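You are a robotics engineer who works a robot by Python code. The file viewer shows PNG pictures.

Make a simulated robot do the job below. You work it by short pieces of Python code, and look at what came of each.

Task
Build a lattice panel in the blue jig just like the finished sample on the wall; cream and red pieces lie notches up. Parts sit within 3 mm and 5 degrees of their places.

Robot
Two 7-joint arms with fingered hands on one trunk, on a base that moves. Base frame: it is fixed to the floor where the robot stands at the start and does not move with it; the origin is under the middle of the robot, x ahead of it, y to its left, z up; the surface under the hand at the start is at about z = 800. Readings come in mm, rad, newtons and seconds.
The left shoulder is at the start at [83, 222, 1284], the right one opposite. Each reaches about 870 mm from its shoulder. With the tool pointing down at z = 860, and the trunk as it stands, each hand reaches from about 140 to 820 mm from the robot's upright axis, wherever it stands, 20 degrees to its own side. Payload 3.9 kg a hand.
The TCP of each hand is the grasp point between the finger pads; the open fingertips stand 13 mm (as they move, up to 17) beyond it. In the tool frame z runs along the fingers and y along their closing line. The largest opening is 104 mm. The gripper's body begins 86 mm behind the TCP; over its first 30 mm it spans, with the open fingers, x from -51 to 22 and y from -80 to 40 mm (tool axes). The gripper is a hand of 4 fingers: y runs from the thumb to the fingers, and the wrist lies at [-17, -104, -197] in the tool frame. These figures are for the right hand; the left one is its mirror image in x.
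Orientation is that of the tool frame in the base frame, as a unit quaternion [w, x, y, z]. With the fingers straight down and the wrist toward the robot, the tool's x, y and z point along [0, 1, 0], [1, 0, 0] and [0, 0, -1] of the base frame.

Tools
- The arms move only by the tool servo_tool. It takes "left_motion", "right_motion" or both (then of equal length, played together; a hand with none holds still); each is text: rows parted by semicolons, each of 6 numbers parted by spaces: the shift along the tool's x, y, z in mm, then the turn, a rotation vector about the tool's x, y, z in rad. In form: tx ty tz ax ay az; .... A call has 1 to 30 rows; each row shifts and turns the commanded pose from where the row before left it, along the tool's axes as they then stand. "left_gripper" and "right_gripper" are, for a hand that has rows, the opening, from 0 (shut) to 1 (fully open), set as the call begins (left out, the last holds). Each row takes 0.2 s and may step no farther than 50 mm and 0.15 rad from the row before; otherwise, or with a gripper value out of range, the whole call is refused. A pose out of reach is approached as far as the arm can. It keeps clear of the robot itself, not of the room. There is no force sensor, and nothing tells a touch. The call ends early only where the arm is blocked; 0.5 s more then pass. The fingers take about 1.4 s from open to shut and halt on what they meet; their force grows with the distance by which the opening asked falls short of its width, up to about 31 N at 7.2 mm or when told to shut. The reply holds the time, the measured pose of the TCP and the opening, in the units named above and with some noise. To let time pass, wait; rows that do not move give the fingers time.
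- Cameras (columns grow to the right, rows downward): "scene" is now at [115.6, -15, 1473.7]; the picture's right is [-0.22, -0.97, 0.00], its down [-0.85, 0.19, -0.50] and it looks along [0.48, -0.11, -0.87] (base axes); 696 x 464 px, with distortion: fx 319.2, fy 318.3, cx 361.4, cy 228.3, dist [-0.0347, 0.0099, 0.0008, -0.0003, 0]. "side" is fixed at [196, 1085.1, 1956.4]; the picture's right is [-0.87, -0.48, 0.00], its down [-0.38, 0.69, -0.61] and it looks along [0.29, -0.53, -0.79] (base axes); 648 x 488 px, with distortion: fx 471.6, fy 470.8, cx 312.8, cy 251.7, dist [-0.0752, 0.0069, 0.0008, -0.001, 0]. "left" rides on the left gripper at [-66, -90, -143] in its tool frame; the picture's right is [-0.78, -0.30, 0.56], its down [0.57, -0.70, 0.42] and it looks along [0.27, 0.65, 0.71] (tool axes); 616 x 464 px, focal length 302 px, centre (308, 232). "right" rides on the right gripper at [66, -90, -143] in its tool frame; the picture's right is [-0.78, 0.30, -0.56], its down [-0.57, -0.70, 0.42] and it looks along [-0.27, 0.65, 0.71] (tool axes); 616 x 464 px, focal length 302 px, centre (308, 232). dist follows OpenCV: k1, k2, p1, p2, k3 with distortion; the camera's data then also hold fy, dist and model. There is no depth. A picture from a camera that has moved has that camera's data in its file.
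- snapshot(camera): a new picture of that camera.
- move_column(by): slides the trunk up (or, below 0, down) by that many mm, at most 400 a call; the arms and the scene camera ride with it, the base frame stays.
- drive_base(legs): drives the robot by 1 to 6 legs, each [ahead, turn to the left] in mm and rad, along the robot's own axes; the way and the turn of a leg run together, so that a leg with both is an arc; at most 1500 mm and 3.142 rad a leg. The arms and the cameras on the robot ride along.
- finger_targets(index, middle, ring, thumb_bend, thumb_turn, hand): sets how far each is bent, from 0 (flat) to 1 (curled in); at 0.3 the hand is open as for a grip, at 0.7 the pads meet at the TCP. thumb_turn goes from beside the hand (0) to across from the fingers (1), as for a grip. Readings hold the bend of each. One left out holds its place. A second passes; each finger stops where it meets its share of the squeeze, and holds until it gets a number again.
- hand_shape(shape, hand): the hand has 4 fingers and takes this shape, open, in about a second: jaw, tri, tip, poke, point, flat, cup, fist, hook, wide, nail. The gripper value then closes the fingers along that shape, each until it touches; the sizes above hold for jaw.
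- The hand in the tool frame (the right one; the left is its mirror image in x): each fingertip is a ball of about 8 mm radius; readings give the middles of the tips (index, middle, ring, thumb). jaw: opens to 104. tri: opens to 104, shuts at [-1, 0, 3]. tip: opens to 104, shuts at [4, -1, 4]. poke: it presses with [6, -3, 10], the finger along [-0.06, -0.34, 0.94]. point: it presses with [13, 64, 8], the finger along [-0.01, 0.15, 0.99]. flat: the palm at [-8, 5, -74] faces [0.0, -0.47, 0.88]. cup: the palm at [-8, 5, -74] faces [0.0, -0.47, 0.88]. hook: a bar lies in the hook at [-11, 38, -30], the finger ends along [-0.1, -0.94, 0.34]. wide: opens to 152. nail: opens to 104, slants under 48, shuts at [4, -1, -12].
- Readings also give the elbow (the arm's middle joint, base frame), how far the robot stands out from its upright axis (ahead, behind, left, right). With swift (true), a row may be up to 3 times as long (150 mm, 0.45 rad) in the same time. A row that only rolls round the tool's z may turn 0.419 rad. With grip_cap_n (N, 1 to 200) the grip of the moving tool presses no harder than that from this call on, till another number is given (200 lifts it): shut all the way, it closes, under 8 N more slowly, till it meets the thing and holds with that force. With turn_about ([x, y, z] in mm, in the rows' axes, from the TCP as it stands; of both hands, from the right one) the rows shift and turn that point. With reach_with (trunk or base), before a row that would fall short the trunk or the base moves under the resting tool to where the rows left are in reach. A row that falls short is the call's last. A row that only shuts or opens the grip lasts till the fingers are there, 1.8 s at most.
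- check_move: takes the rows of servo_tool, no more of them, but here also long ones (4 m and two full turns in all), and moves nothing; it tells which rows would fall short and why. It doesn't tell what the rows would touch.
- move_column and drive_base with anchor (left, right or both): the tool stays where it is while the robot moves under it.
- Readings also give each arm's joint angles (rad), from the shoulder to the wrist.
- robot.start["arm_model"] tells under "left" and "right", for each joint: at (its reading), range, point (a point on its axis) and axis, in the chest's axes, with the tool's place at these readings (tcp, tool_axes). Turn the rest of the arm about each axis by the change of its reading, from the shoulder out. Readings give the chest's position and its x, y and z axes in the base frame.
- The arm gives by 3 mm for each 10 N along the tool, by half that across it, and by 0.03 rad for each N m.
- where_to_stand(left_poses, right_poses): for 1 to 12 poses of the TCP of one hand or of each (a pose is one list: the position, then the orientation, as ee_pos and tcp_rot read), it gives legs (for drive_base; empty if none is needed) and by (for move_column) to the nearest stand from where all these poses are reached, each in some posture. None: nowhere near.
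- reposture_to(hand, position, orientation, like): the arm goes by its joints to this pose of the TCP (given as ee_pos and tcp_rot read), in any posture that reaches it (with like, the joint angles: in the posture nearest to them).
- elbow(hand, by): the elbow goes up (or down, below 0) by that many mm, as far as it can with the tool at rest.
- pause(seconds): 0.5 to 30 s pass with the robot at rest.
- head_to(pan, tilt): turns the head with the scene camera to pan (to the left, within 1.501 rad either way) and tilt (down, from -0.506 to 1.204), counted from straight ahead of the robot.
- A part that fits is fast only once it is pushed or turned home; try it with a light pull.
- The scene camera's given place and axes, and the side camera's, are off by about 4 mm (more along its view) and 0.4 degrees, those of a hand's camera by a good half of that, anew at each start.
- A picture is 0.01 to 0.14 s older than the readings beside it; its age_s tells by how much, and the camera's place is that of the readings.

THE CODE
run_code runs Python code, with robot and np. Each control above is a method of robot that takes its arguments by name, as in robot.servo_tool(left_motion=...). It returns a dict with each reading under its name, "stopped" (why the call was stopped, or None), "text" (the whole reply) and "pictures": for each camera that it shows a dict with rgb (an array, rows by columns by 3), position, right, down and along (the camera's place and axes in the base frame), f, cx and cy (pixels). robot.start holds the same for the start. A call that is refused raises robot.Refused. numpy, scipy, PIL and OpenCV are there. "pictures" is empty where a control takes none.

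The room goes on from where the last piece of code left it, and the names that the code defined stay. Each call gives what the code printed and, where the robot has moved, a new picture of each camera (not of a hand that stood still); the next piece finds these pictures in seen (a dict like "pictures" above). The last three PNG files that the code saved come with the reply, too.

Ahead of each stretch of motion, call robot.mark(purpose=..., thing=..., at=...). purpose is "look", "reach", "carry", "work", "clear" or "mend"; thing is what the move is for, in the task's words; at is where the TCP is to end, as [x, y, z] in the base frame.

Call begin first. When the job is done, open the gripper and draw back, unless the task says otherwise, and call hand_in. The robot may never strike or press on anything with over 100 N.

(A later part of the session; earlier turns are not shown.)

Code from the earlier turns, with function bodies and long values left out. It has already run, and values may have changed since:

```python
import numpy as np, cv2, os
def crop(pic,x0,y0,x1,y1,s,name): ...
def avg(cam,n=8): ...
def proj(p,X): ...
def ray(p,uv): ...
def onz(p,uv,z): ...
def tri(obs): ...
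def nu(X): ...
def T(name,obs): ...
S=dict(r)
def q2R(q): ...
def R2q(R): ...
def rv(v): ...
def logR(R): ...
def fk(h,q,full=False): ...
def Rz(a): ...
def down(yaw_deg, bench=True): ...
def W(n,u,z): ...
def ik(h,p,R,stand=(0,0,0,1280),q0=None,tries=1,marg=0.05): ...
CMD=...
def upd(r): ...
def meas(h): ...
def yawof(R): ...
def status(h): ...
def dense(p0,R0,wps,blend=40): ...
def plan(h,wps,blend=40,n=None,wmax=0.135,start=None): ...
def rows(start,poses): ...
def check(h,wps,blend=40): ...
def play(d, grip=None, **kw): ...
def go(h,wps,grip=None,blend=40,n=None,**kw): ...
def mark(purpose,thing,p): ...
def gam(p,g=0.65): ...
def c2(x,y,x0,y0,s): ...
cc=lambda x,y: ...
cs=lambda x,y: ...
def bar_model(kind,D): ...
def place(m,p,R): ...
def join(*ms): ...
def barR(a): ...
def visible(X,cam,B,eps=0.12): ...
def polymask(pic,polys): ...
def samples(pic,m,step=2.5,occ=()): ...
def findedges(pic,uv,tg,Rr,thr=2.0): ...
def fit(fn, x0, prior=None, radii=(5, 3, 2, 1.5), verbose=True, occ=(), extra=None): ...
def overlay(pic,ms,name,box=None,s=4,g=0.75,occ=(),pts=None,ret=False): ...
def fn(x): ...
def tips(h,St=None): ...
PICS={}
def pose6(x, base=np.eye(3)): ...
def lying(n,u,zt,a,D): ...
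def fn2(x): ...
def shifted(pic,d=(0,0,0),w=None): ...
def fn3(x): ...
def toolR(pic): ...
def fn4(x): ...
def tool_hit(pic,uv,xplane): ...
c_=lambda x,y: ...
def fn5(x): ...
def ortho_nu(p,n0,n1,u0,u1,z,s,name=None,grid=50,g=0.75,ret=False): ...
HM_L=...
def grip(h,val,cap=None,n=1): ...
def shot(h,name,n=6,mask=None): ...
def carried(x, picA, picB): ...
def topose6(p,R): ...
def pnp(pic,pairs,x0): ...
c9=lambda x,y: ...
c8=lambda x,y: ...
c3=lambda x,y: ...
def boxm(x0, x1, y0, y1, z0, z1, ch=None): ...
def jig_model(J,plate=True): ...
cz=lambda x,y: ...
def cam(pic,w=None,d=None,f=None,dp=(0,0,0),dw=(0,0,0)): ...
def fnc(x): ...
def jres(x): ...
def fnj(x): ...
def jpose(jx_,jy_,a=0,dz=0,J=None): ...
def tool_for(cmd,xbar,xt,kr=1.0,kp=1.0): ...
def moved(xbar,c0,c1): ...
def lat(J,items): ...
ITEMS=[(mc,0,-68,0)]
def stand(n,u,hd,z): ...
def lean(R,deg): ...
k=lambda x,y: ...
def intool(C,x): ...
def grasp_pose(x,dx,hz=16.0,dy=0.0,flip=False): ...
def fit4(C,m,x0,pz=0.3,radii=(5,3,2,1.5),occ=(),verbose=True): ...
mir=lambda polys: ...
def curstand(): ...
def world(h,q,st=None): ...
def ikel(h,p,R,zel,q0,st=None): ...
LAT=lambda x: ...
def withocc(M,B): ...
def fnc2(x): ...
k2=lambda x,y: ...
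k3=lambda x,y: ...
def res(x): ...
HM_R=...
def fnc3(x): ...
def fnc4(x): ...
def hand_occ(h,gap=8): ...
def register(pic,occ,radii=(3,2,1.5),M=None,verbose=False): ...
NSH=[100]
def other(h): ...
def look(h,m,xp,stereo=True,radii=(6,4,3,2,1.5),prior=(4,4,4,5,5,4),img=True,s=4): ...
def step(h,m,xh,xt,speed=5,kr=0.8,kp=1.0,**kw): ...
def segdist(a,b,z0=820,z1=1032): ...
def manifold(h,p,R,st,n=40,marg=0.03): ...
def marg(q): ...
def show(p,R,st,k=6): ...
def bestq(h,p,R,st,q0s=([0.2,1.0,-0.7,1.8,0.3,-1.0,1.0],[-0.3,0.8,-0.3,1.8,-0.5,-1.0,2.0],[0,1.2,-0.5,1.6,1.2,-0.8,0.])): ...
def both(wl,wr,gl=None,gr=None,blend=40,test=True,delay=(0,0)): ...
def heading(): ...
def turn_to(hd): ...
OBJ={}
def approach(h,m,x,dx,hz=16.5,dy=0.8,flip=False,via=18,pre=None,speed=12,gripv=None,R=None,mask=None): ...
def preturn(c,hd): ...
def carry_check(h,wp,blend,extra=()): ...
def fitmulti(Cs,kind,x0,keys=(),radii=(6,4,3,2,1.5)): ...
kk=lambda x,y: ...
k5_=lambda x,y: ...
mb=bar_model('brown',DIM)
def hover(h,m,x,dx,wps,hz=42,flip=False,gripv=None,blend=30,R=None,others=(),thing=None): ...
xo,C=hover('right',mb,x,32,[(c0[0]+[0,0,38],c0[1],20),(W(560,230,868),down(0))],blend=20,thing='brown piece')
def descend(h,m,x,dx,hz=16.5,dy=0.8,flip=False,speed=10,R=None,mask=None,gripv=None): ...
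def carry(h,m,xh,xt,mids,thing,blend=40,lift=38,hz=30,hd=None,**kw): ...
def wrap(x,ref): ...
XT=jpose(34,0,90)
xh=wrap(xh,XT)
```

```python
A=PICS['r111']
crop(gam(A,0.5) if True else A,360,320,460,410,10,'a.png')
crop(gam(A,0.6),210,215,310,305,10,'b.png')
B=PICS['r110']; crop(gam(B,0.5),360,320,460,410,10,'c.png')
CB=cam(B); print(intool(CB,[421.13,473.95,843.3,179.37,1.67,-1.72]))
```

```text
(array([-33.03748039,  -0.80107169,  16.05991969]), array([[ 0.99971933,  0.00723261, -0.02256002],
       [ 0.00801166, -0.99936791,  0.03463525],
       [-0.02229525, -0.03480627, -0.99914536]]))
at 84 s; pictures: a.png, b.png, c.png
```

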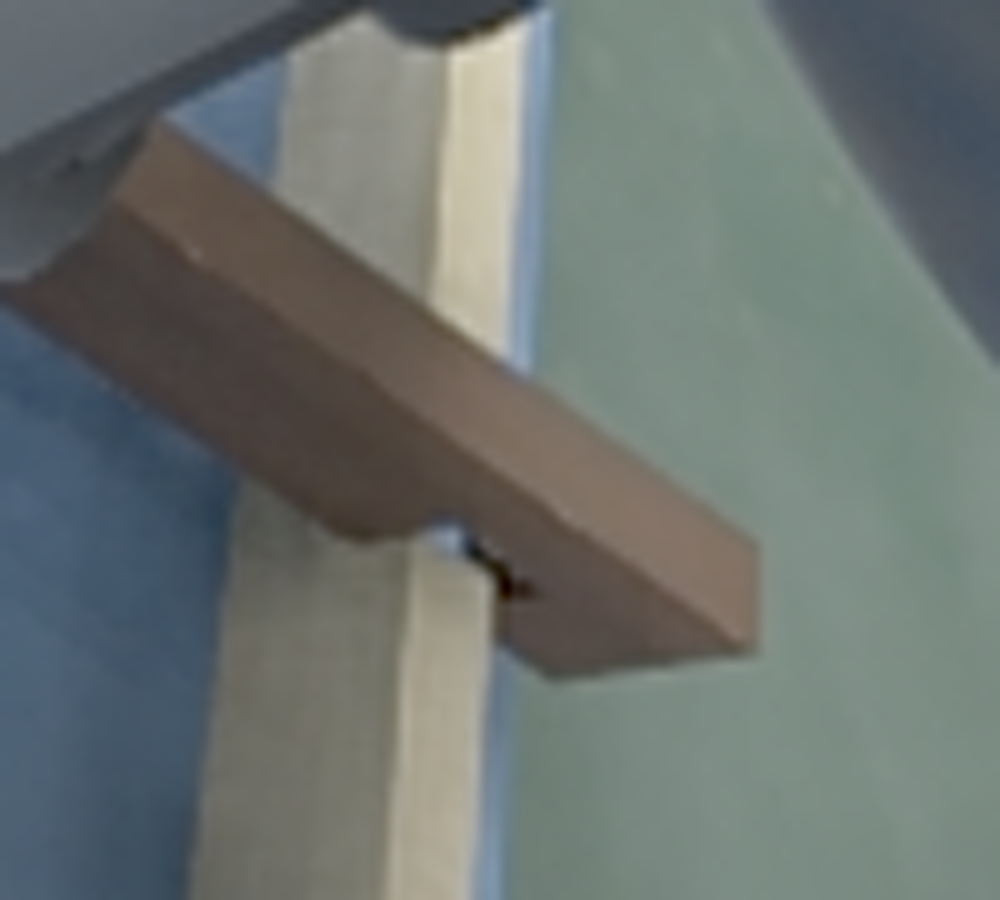

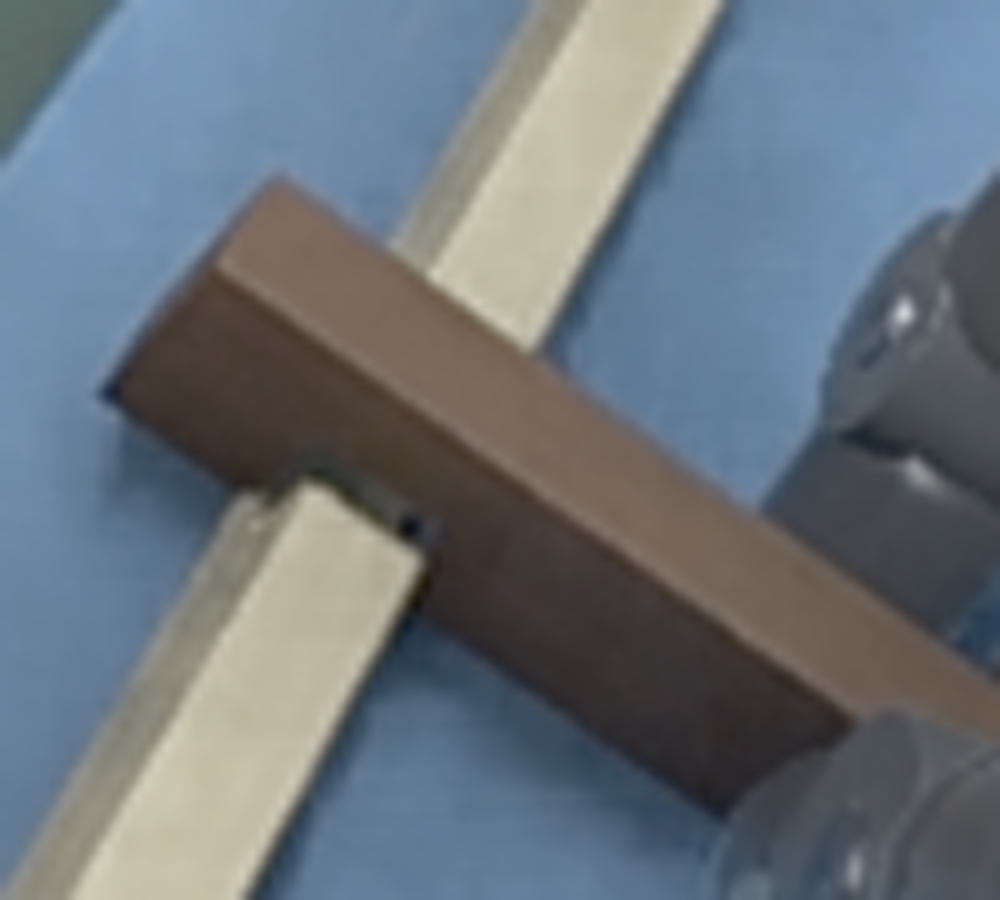

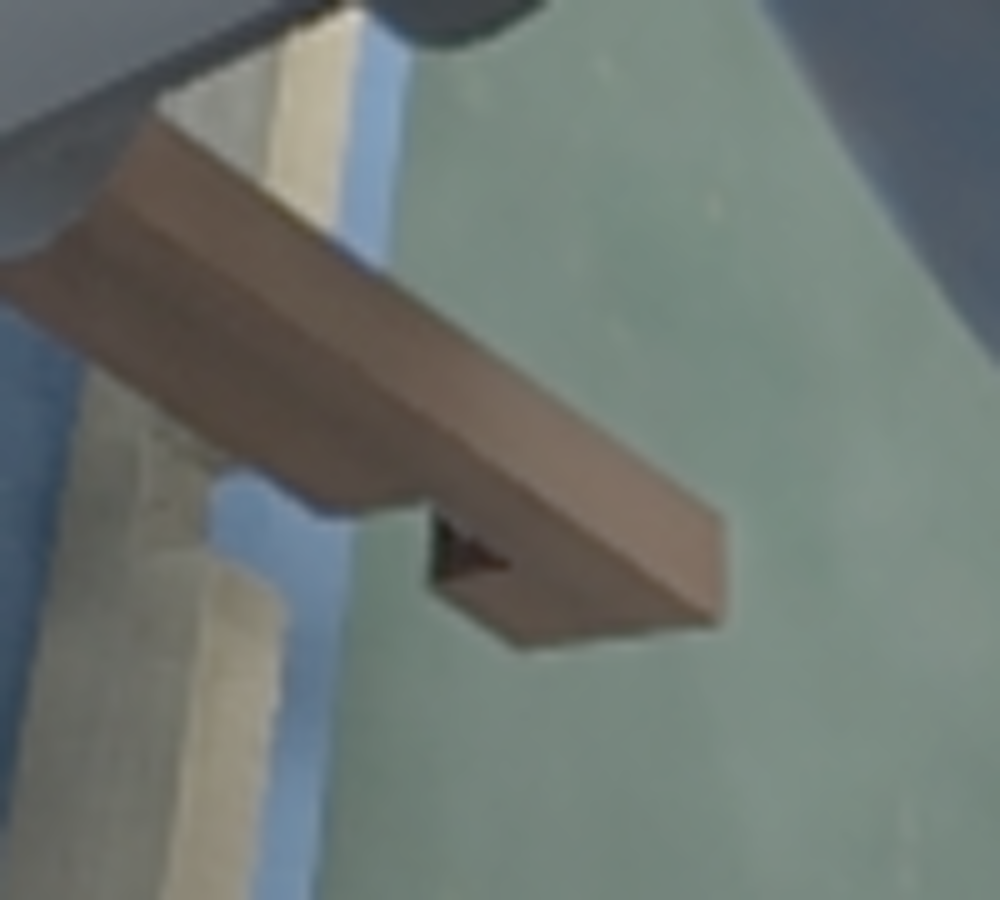

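```python
xh=step('right',mb,xh,jpose(34,0,90,9.3),speed=4); xh=wrap(xh,XT); print(np.round(xh-XT,2))
```

```text
right t 84.5 nu [387.6 474.4 836.1] yaw 91.18 err [-0.6  0.6 -0.5] rot [0.16 0.3  0.08] gap 3.6 stopped None
   tips [[7.0, 9.6, 3.8], [-11.2, 8.8, 3.6], [-29.8, -4.2, -65.0], [-0.3, -9.6, 1.9]] q [0.855, 0.415, -1.229, 1.333, 0.709, -0.684, 0.41] elbow [ 420.    26.  1110.2] chest [0.7, -1.1, 1277.4]
 reg right [ 0.8  0.2 -0.5] [0.04 0.17 0.09]
 reg left [1.  0.3 0.7] [-0.    0.    0.01]
fit n [183, 32] rms 0.70 x [420.93, 474.65, 821.44, 179.62, 0.1, -0.12] sd [0.06, 0.07, 0.09, 0.04, 0.2, 0.07]
 in tool [-33.   -0.8  15. ] axis [ 1.     0.027 -0.002] up [-0.003  0.037 -0.999]
overlay box (174, 186, 481, 433) scale 4.0
overlay box (220, 85, 385, 217) scale 6.0
err to aim [-0.09  0.45 -0.16 -0.01  0.1  -0.12] height over plate 9.1
[-0.09  0.45  9.14 -0.01  0.1  -0.12]
at 84 s; pictures: scene, side, a.png, b.png
```

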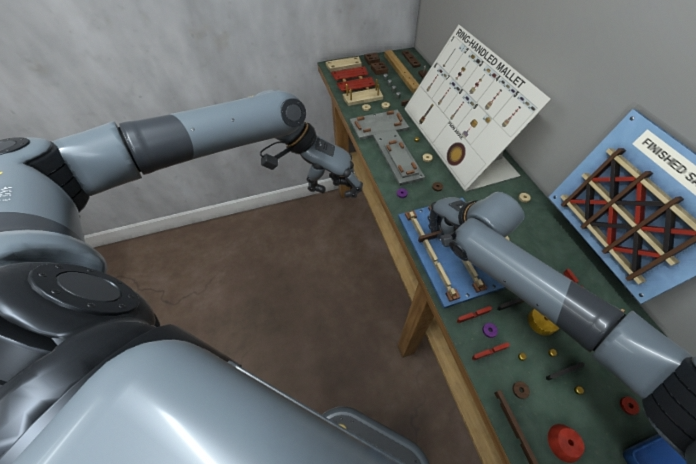

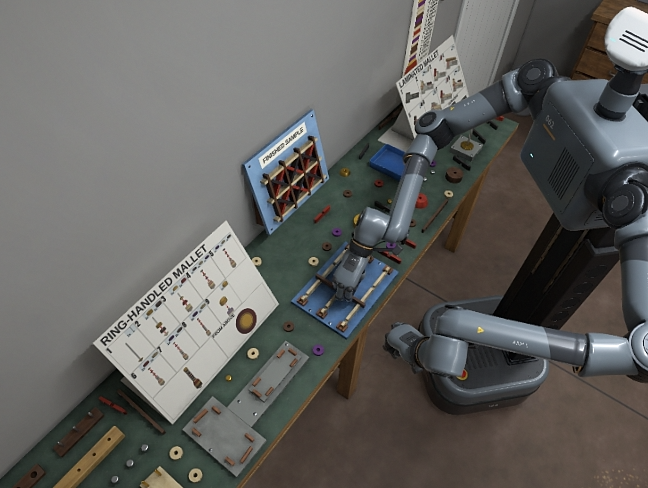

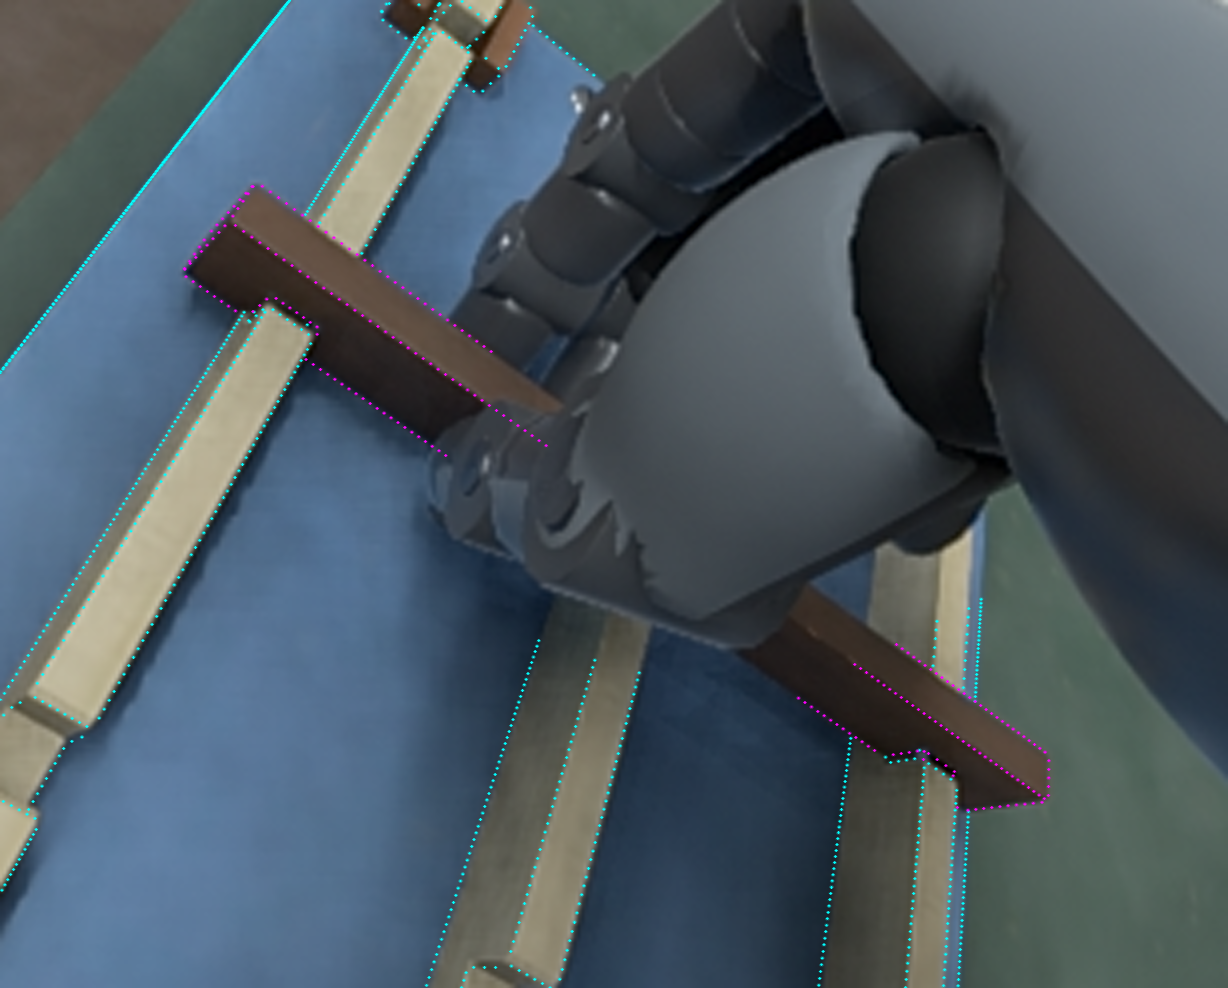

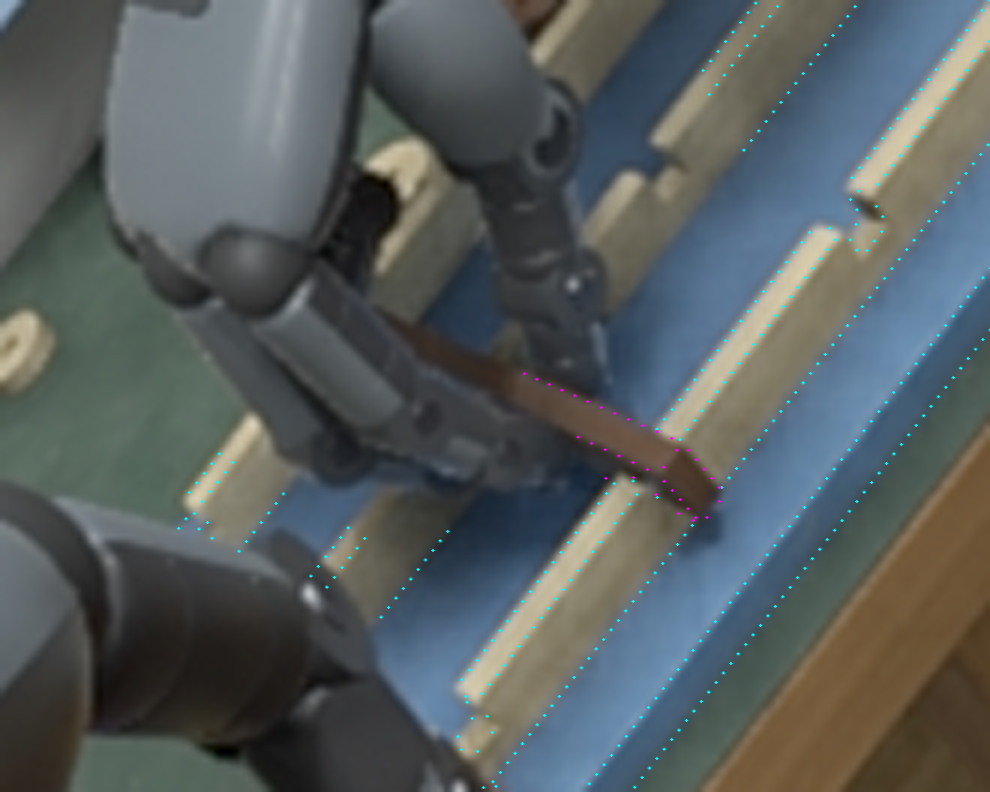

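```python
xa=jpose(34,0,90,0.3); xa[1]+=0.15
xh=step('right',mb,xh,xa,speed=4); xh=wrap(xh,XT); print(np.round(xh-XT,2))
```

```text
right t 85.3 nu [388.1 475.1 828.3] yaw 91.18 err [-0.1  1.6  0.6] rot [0.09 0.32 0.07] gap 3.6 stopped None
   tips [[7.0, 9.6, 3.8], [-11.2, 8.8, 3.6], [-29.8, -4.2, -65.0], [-0.3, -9.6, 1.9]] q [0.848, 0.403, -1.234, 1.306, 0.705, -0.667, 0.401] elbow [ 417.2   24.5 1108.4] chest [0.4, -1.0, 1277.4]
 reg right [ 0.7  0.2 -0.3] [0.02 0.14 0.02]
 reg left [0.9 0.3 0.8] [-0.01  0.    0.01]
fit n [172, 29] rms 0.66 x [421.1, 474.74, 812.97, 179.66, 0.06, -0.25] sd [0.06, 0.07, 0.1, 0.05, 0.19, 0.07]
 in tool [-33.1  -0.9  14.7] axis [ 1.     0.028 -0.003] up [-0.004  0.035 -0.999]
overlay box (174, 186, 481, 433) scale 4.0
overlay box (224, 88, 388, 221) scale 6.0
err to aim [ 0.08  0.39  0.37  0.03  0.06 -0.25] height over plate 0.7
[ 0.08  0.54  0.67  0.03  0.06 -0.25]
at 85 s; pictures: scene, right, side, a.png, b.png
```

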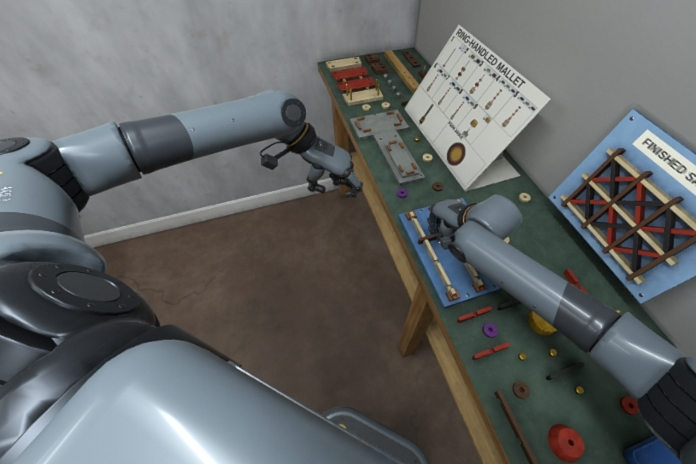

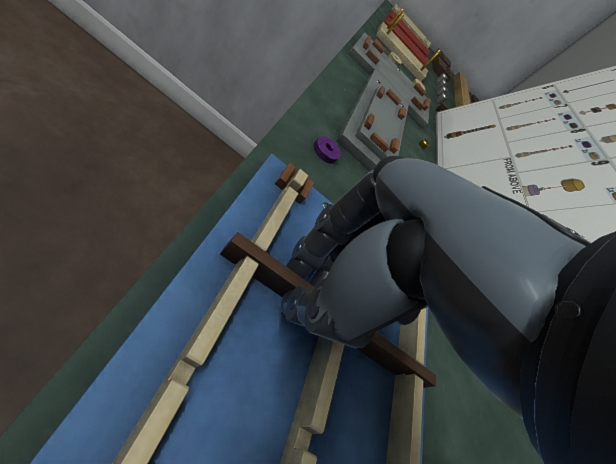

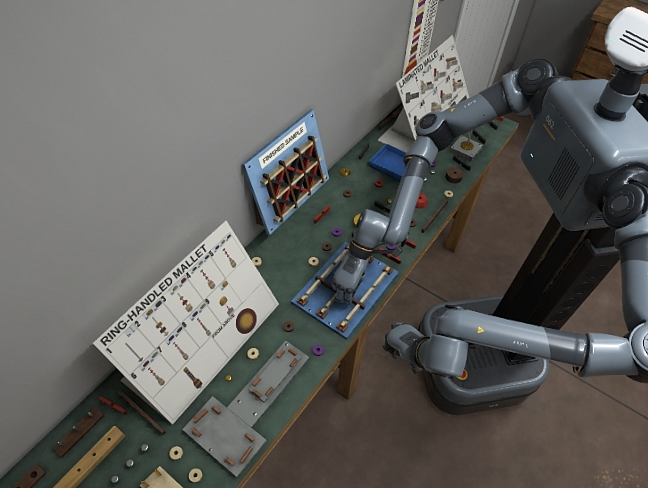

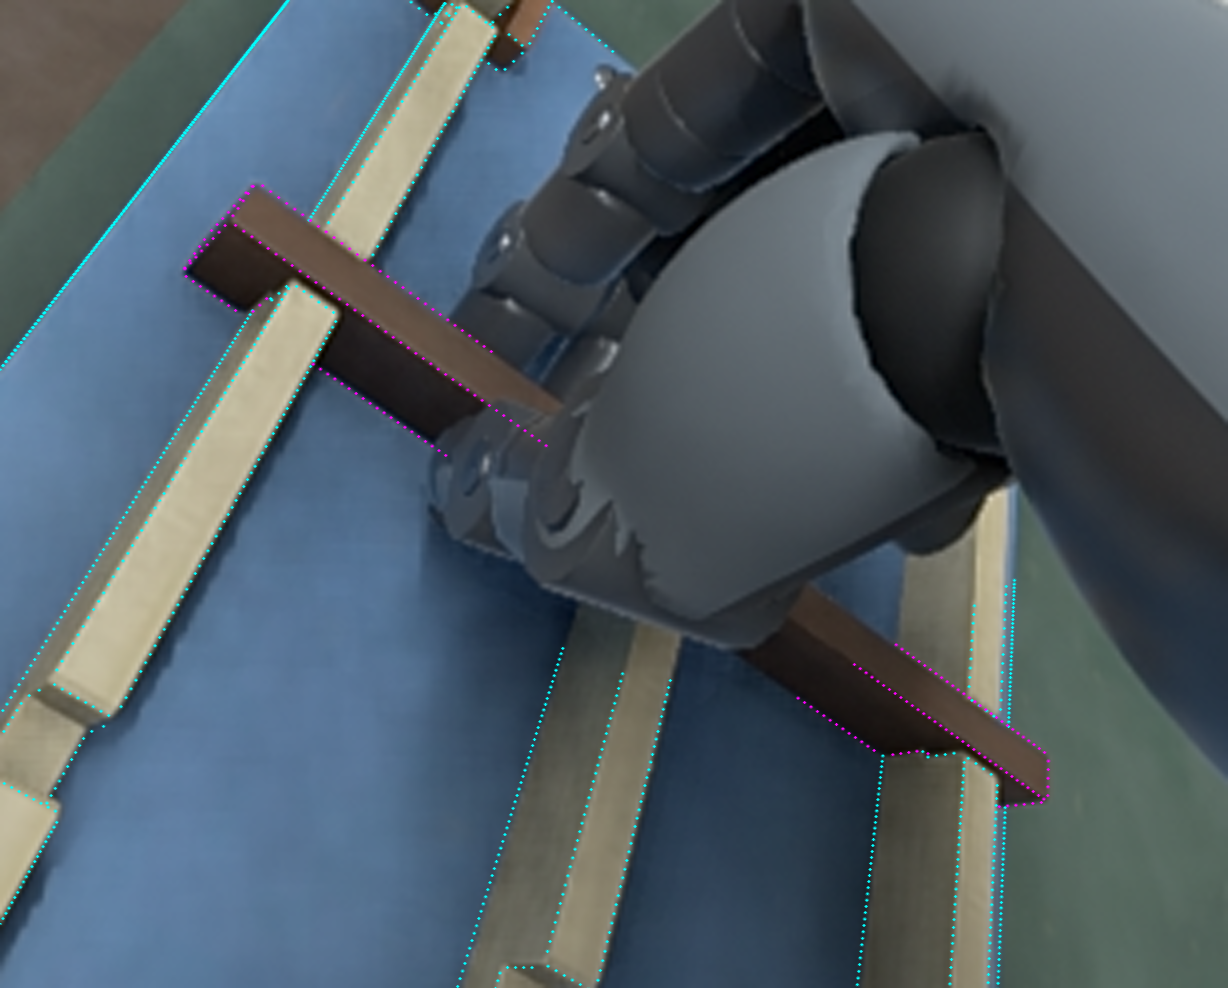

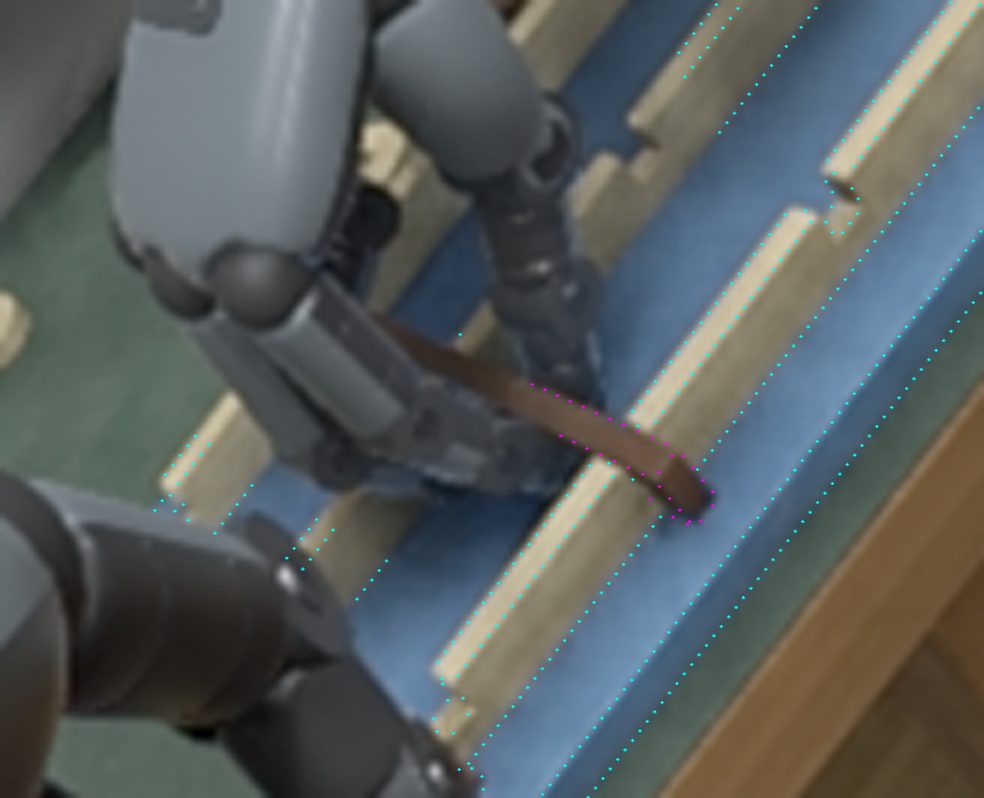

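```python
SC=avg('scene',8)
ortho_nu(SC,290,760,-80,420,805,2.2,'a.png')
```

```text
at 85 s; pictures: a.png
```

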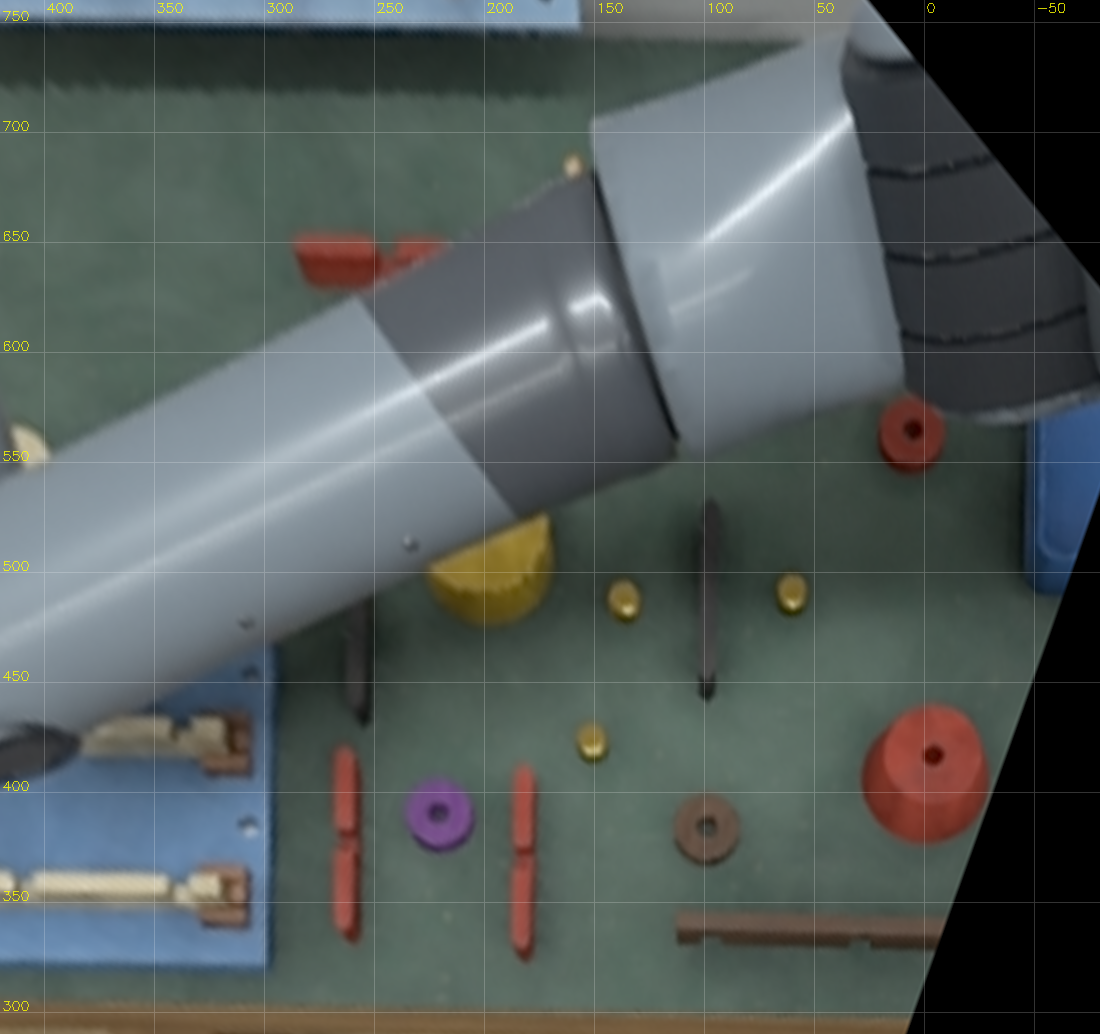

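```python
c=CMD['right']; mark('clear','brown bar',c[0]+[0,0,40])
grip('right',0.21); ITEMS.append((mb,34,0,90))
A=shot('right','rel_b1',mask=HM_R)
x=OBJ['b2']
wps=[(c[0]+[0,0,38],c[1],20),(W(370,330,885),down(60)),(W(345,140,880),down(12))]
xo,C=hover('right',mb,x,32,wps,thing='brown bar')
print(xo)
```

```text
right t 86.8 nu [388.3 475.  828.5] yaw 91.18 err [0.1 1.5 0.8] rot [0.09 0.32 0.07] gap 22.0 stopped None
   tips [[6.6, 18.5, 3.8], [-11.2, 18.8, 4.0], [-30.5, -6.7, -54.7], [0.0, -20.2, 2.8]] q [0.848, 0.403, -1.232, 1.307, 0.703, -0.667, 0.403] elbow [ 414.5   27.4 1107.9] chest [0.5, -1.1, 1277.4]
16 every row is in reach
right t 90.4 nu [342.8  68.9 840.5] yaw -0.84 err [-0.2  0.4 -1.7] rot [0.17 0.15 0.01] gap 22.3 stopped None
   tips [[6.6, 18.5, 3.8], [-11.2, 18.8, 4.0], [-30.7, -7.9, -53.9], [0.0, -20.2, 2.8]] q [-0.213, 0.862, -1.089, 2.327, -0.421, -1.712, 1.974] elbow [ 320.2 -284.  1073.1] chest [0.4, -0.8, 1277.3]
fit n [135] rms 0.63 x [343.63, 36.31, 800.19, 89.2] sd [0.09, 0.07, 0.18, 0.03]
overlay box (135, 180, 477, 454) scale 4.0
 moved [ 1.9 -0.2  0.   0.   0.   0. ]
[343.6319169   36.31235773 800.19015785  89.1999327    0.
   0.        ]
at 90 s; pictures: scene, right, side, a.png
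```

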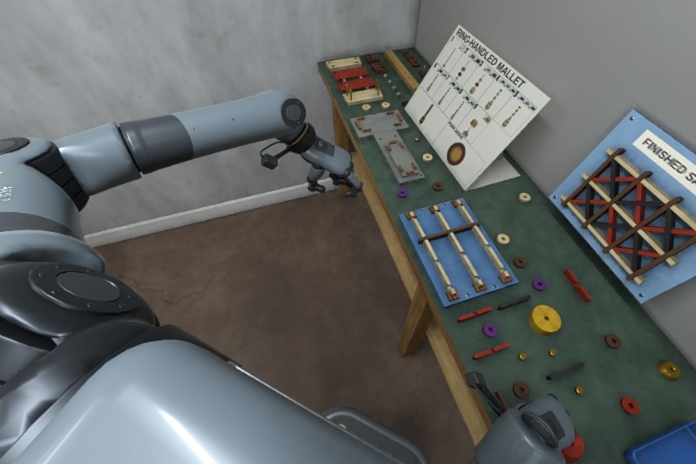

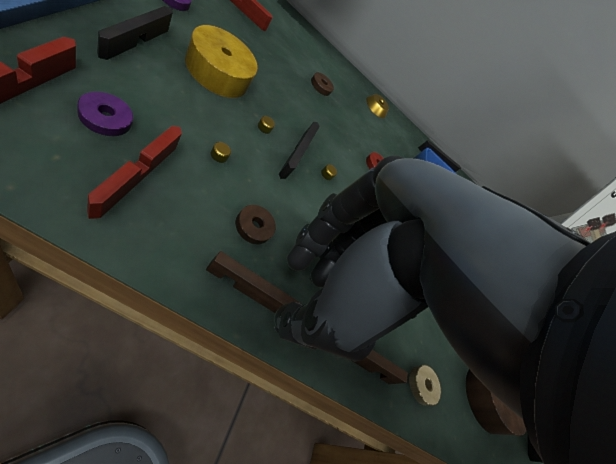

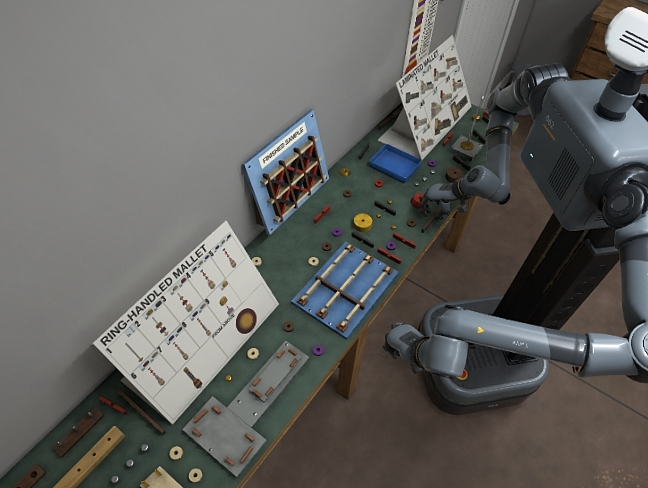

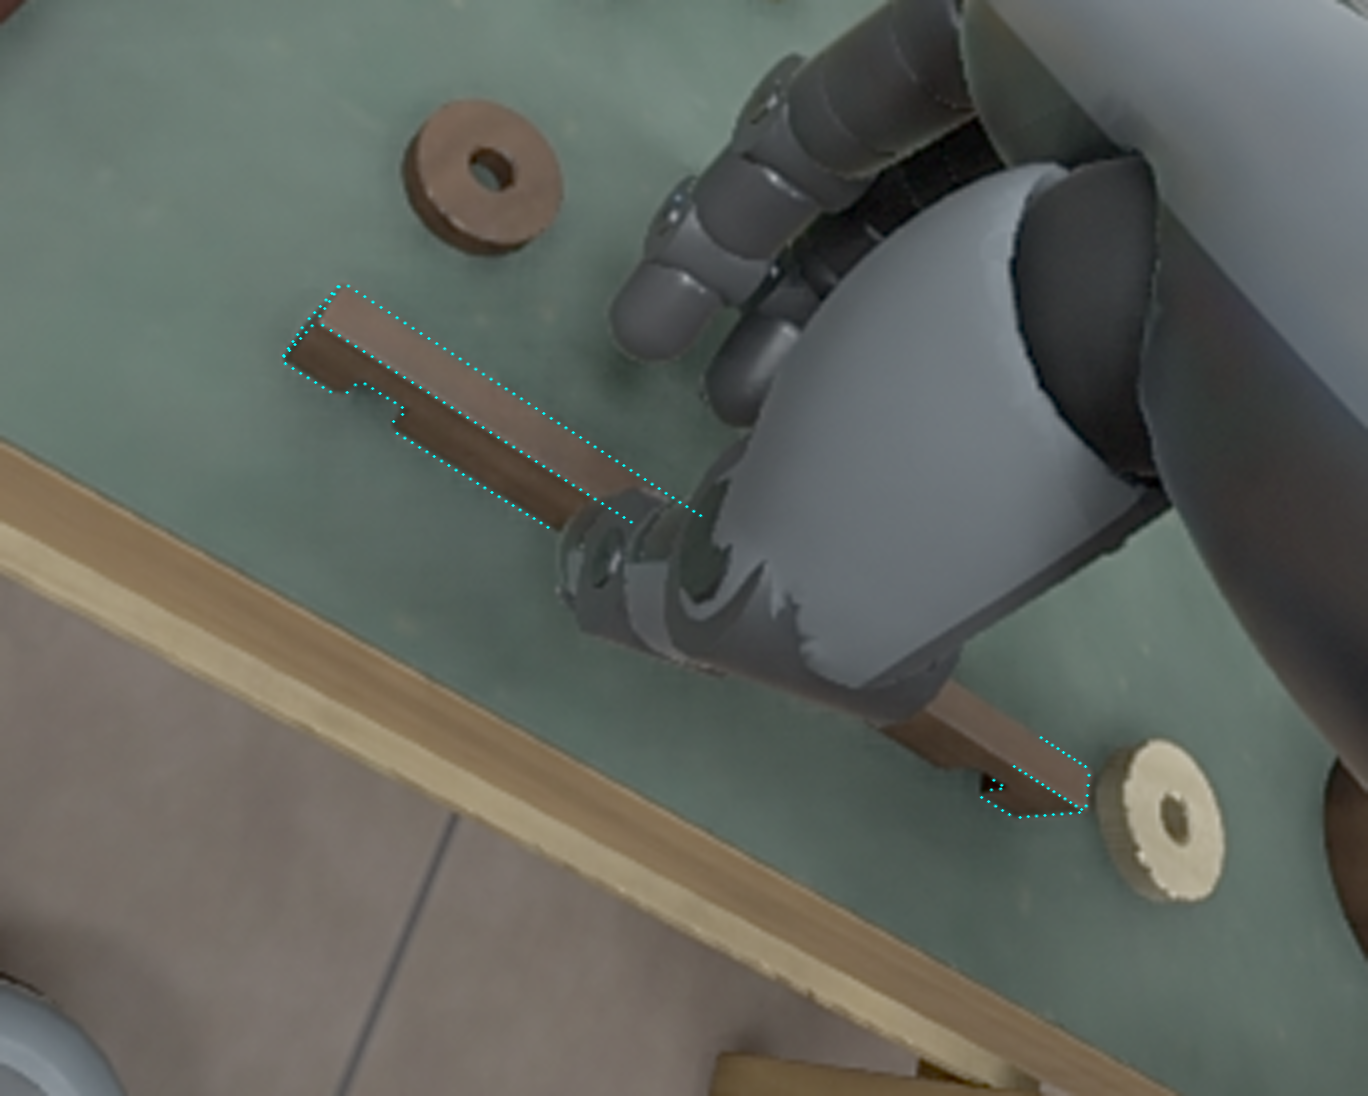

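```python
xh=descend('right',mb,xo,32,hz=17.0)
print(xh)
```

```text
right t 91.6 nu [344.5  69.4 816.1] yaw -0.75 err [-0.4  1.1 -1.1] rot [0.17 0.15 0.05] gap 22.3 stopped None
   tips [[6.6, 18.5, 3.8], [-11.2, 18.8, 4.0], [-30.7, -7.9, -53.9], [0.0, -20.2, 2.8]] q [-0.213, 0.843, -1.094, 2.246, -0.428, -1.655, 1.998] elbow [ 314.8 -280.1 1068.2] chest [0.4, -1.2, 1277.3]
fit n [170] rms 0.47 x [344.03, 35.79, 800.0, 88.98, -0.89, 0.44] sd [0.15, 0.08, 0.27, 0.1, 0.18, 0.17]
 in tool [-33.3  -0.3  16.4] axis [1.    0.006 0.013] moved [ 0.4 -0.5 -0.2 -0.2 -0.9  0.4]
overlay box (167, 176, 485, 435) scale 4.0
[ 3.44034004e+02  3.57948689e+01  7.99995127e+02  8.89771177e+01
 -8.94690702e-01  4.43310181e-01]
at 92 s; pictures: scene, right, side, a.png
```

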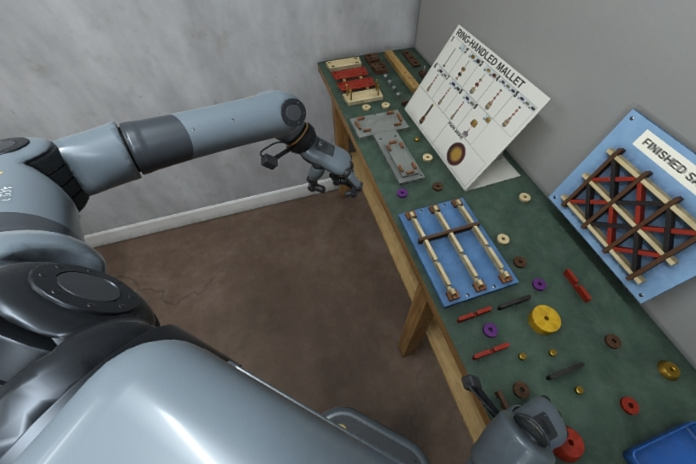

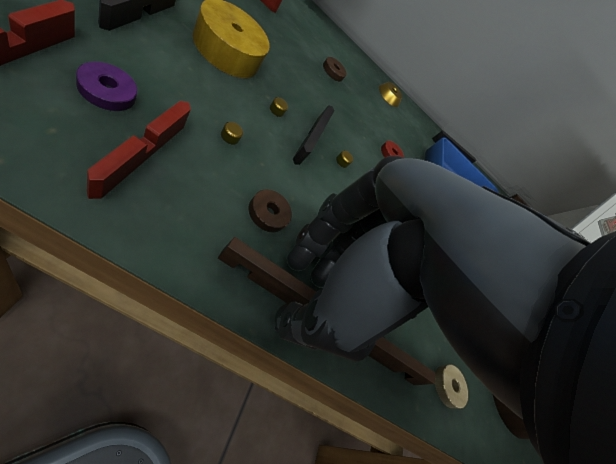

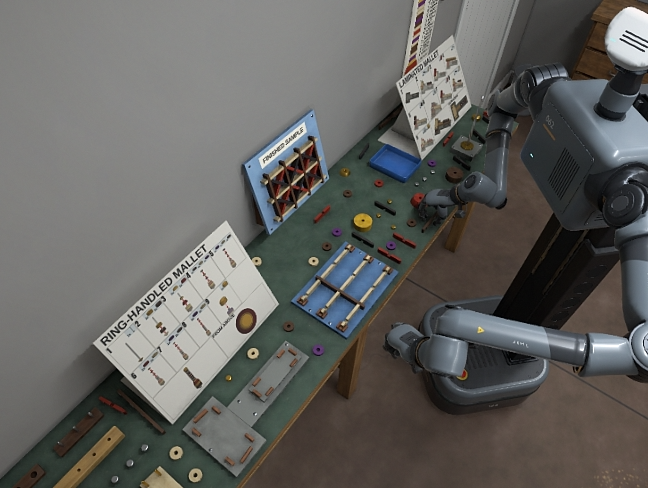

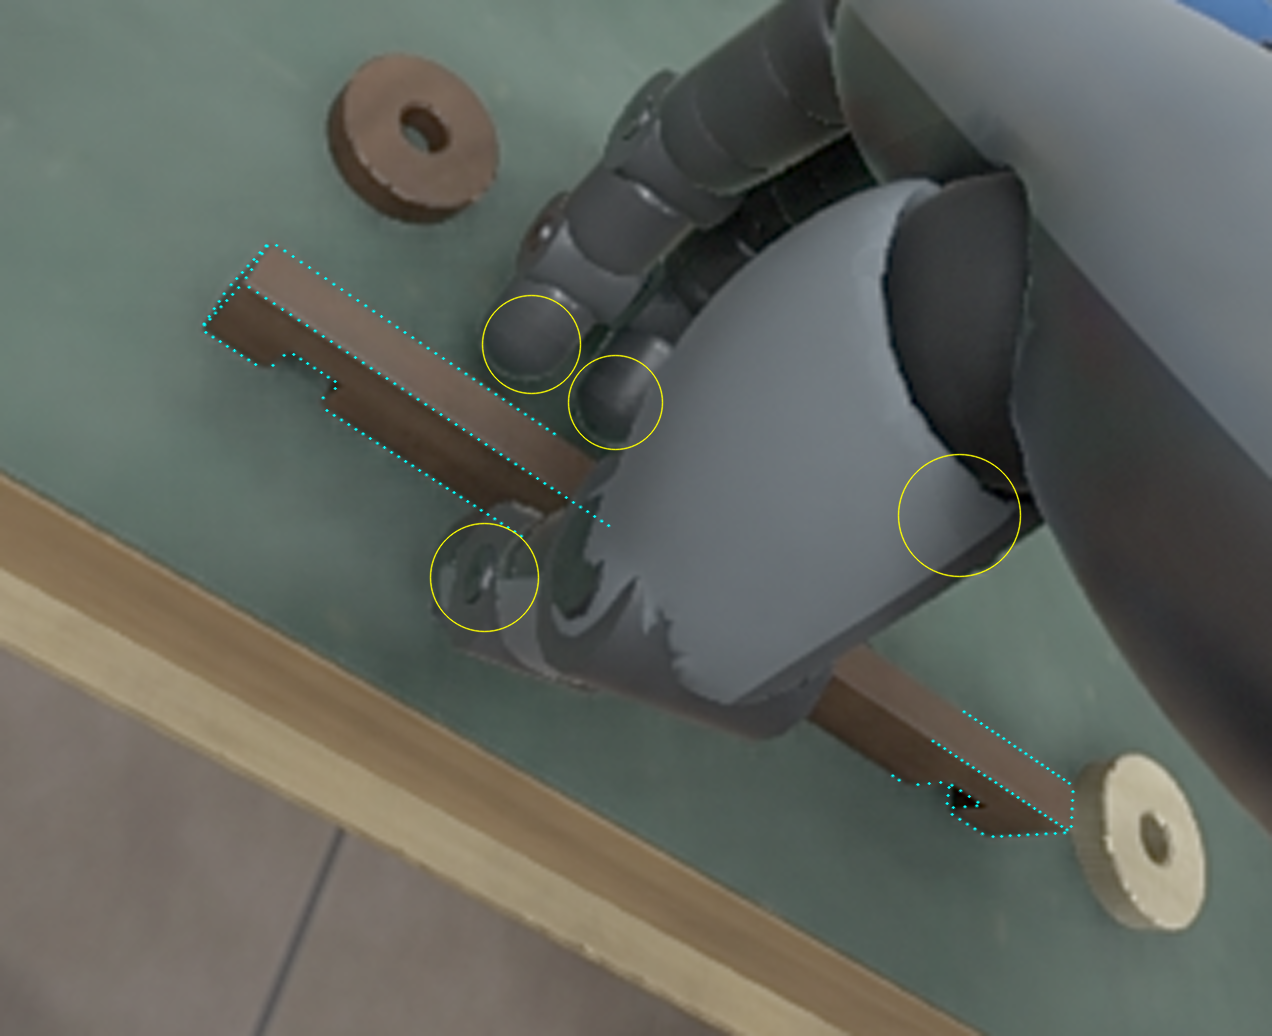

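```python
grip('right',0,14,n=2)
xh[4]=xh[5]=0
XT=jpose(-34,0,90)
xh=carry('right',mb,xh,XT,[(W(350,150,885),down(15)),(W(375,320,885),down(70))],'brown bar',hz=28)
xh=wrap(xh,XT); print(np.round(xh-XT,2))
```

```text
right t 93.1 nu [344.5  69.5 816.2] yaw -0.84 err [-0.3  1.2 -1. ] rot [ 0.17  0.15 -0.04] gap 2.5 stopped None
   tips [[6.8, 6.9, 4.6], [-11.1, 7.9, 4.7], [-29.9, -7.1, -57.7], [-0.8, -12.4, 2.8]] q [-0.213, 0.843, -1.094, 2.246, -0.428, -1.653, 1.998] elbow [ 314.8 -280.1 1068.2] chest [0.4, -1.2, 1277.3]
16 every row is in reach
right t 96.7 nu [387.7 407.5 857.3] yaw 89.80 err [-0.4  0.8 -0.2] rot [ 0.37  0.43 -0.05] gap 2.1 stopped None
   tips [[7.1, 7.7, 4.8], [-11.1, 7.9, 4.7], [-30.1, -4.6, -64.0], [-0.5, -10.5, 3.4]] q [0.759, 0.637, -1.208, 1.67, 0.637, -0.789, 0.518] elbow [ 448.5  -41.4 1115.8] chest [0.5, -1.3, 1277.8]
 reg right [-0.1 -0.5 -0. ] [0.04 0.13 0.03]
 reg left [ 0.9 -0.1  1. ] [0.   0.   0.02]
fit n [194, 31] rms 0.71 x [421.06, 405.04, 842.47, 179.25, 1.74, 1.62] sd [0.06, 0.06, 0.08, 0.04, 0.18, 0.06]
 in tool [-33.1  -2.1  14.5] axis [0.999 0.01  0.035] up [ 0.035  0.038 -0.999]
overlay box (171, 191, 484, 432) scale 4.0
overlay box (238, 39, 412, 164) scale 6.0
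piece - place [ 0.48 -1.16 30.17 -0.38  1.74  1.62]
[ 0.48 -1.16 30.17 -0.38  1.74  1.62]
at 97 s; pictures: scene, right, side, a.png, b.png
```

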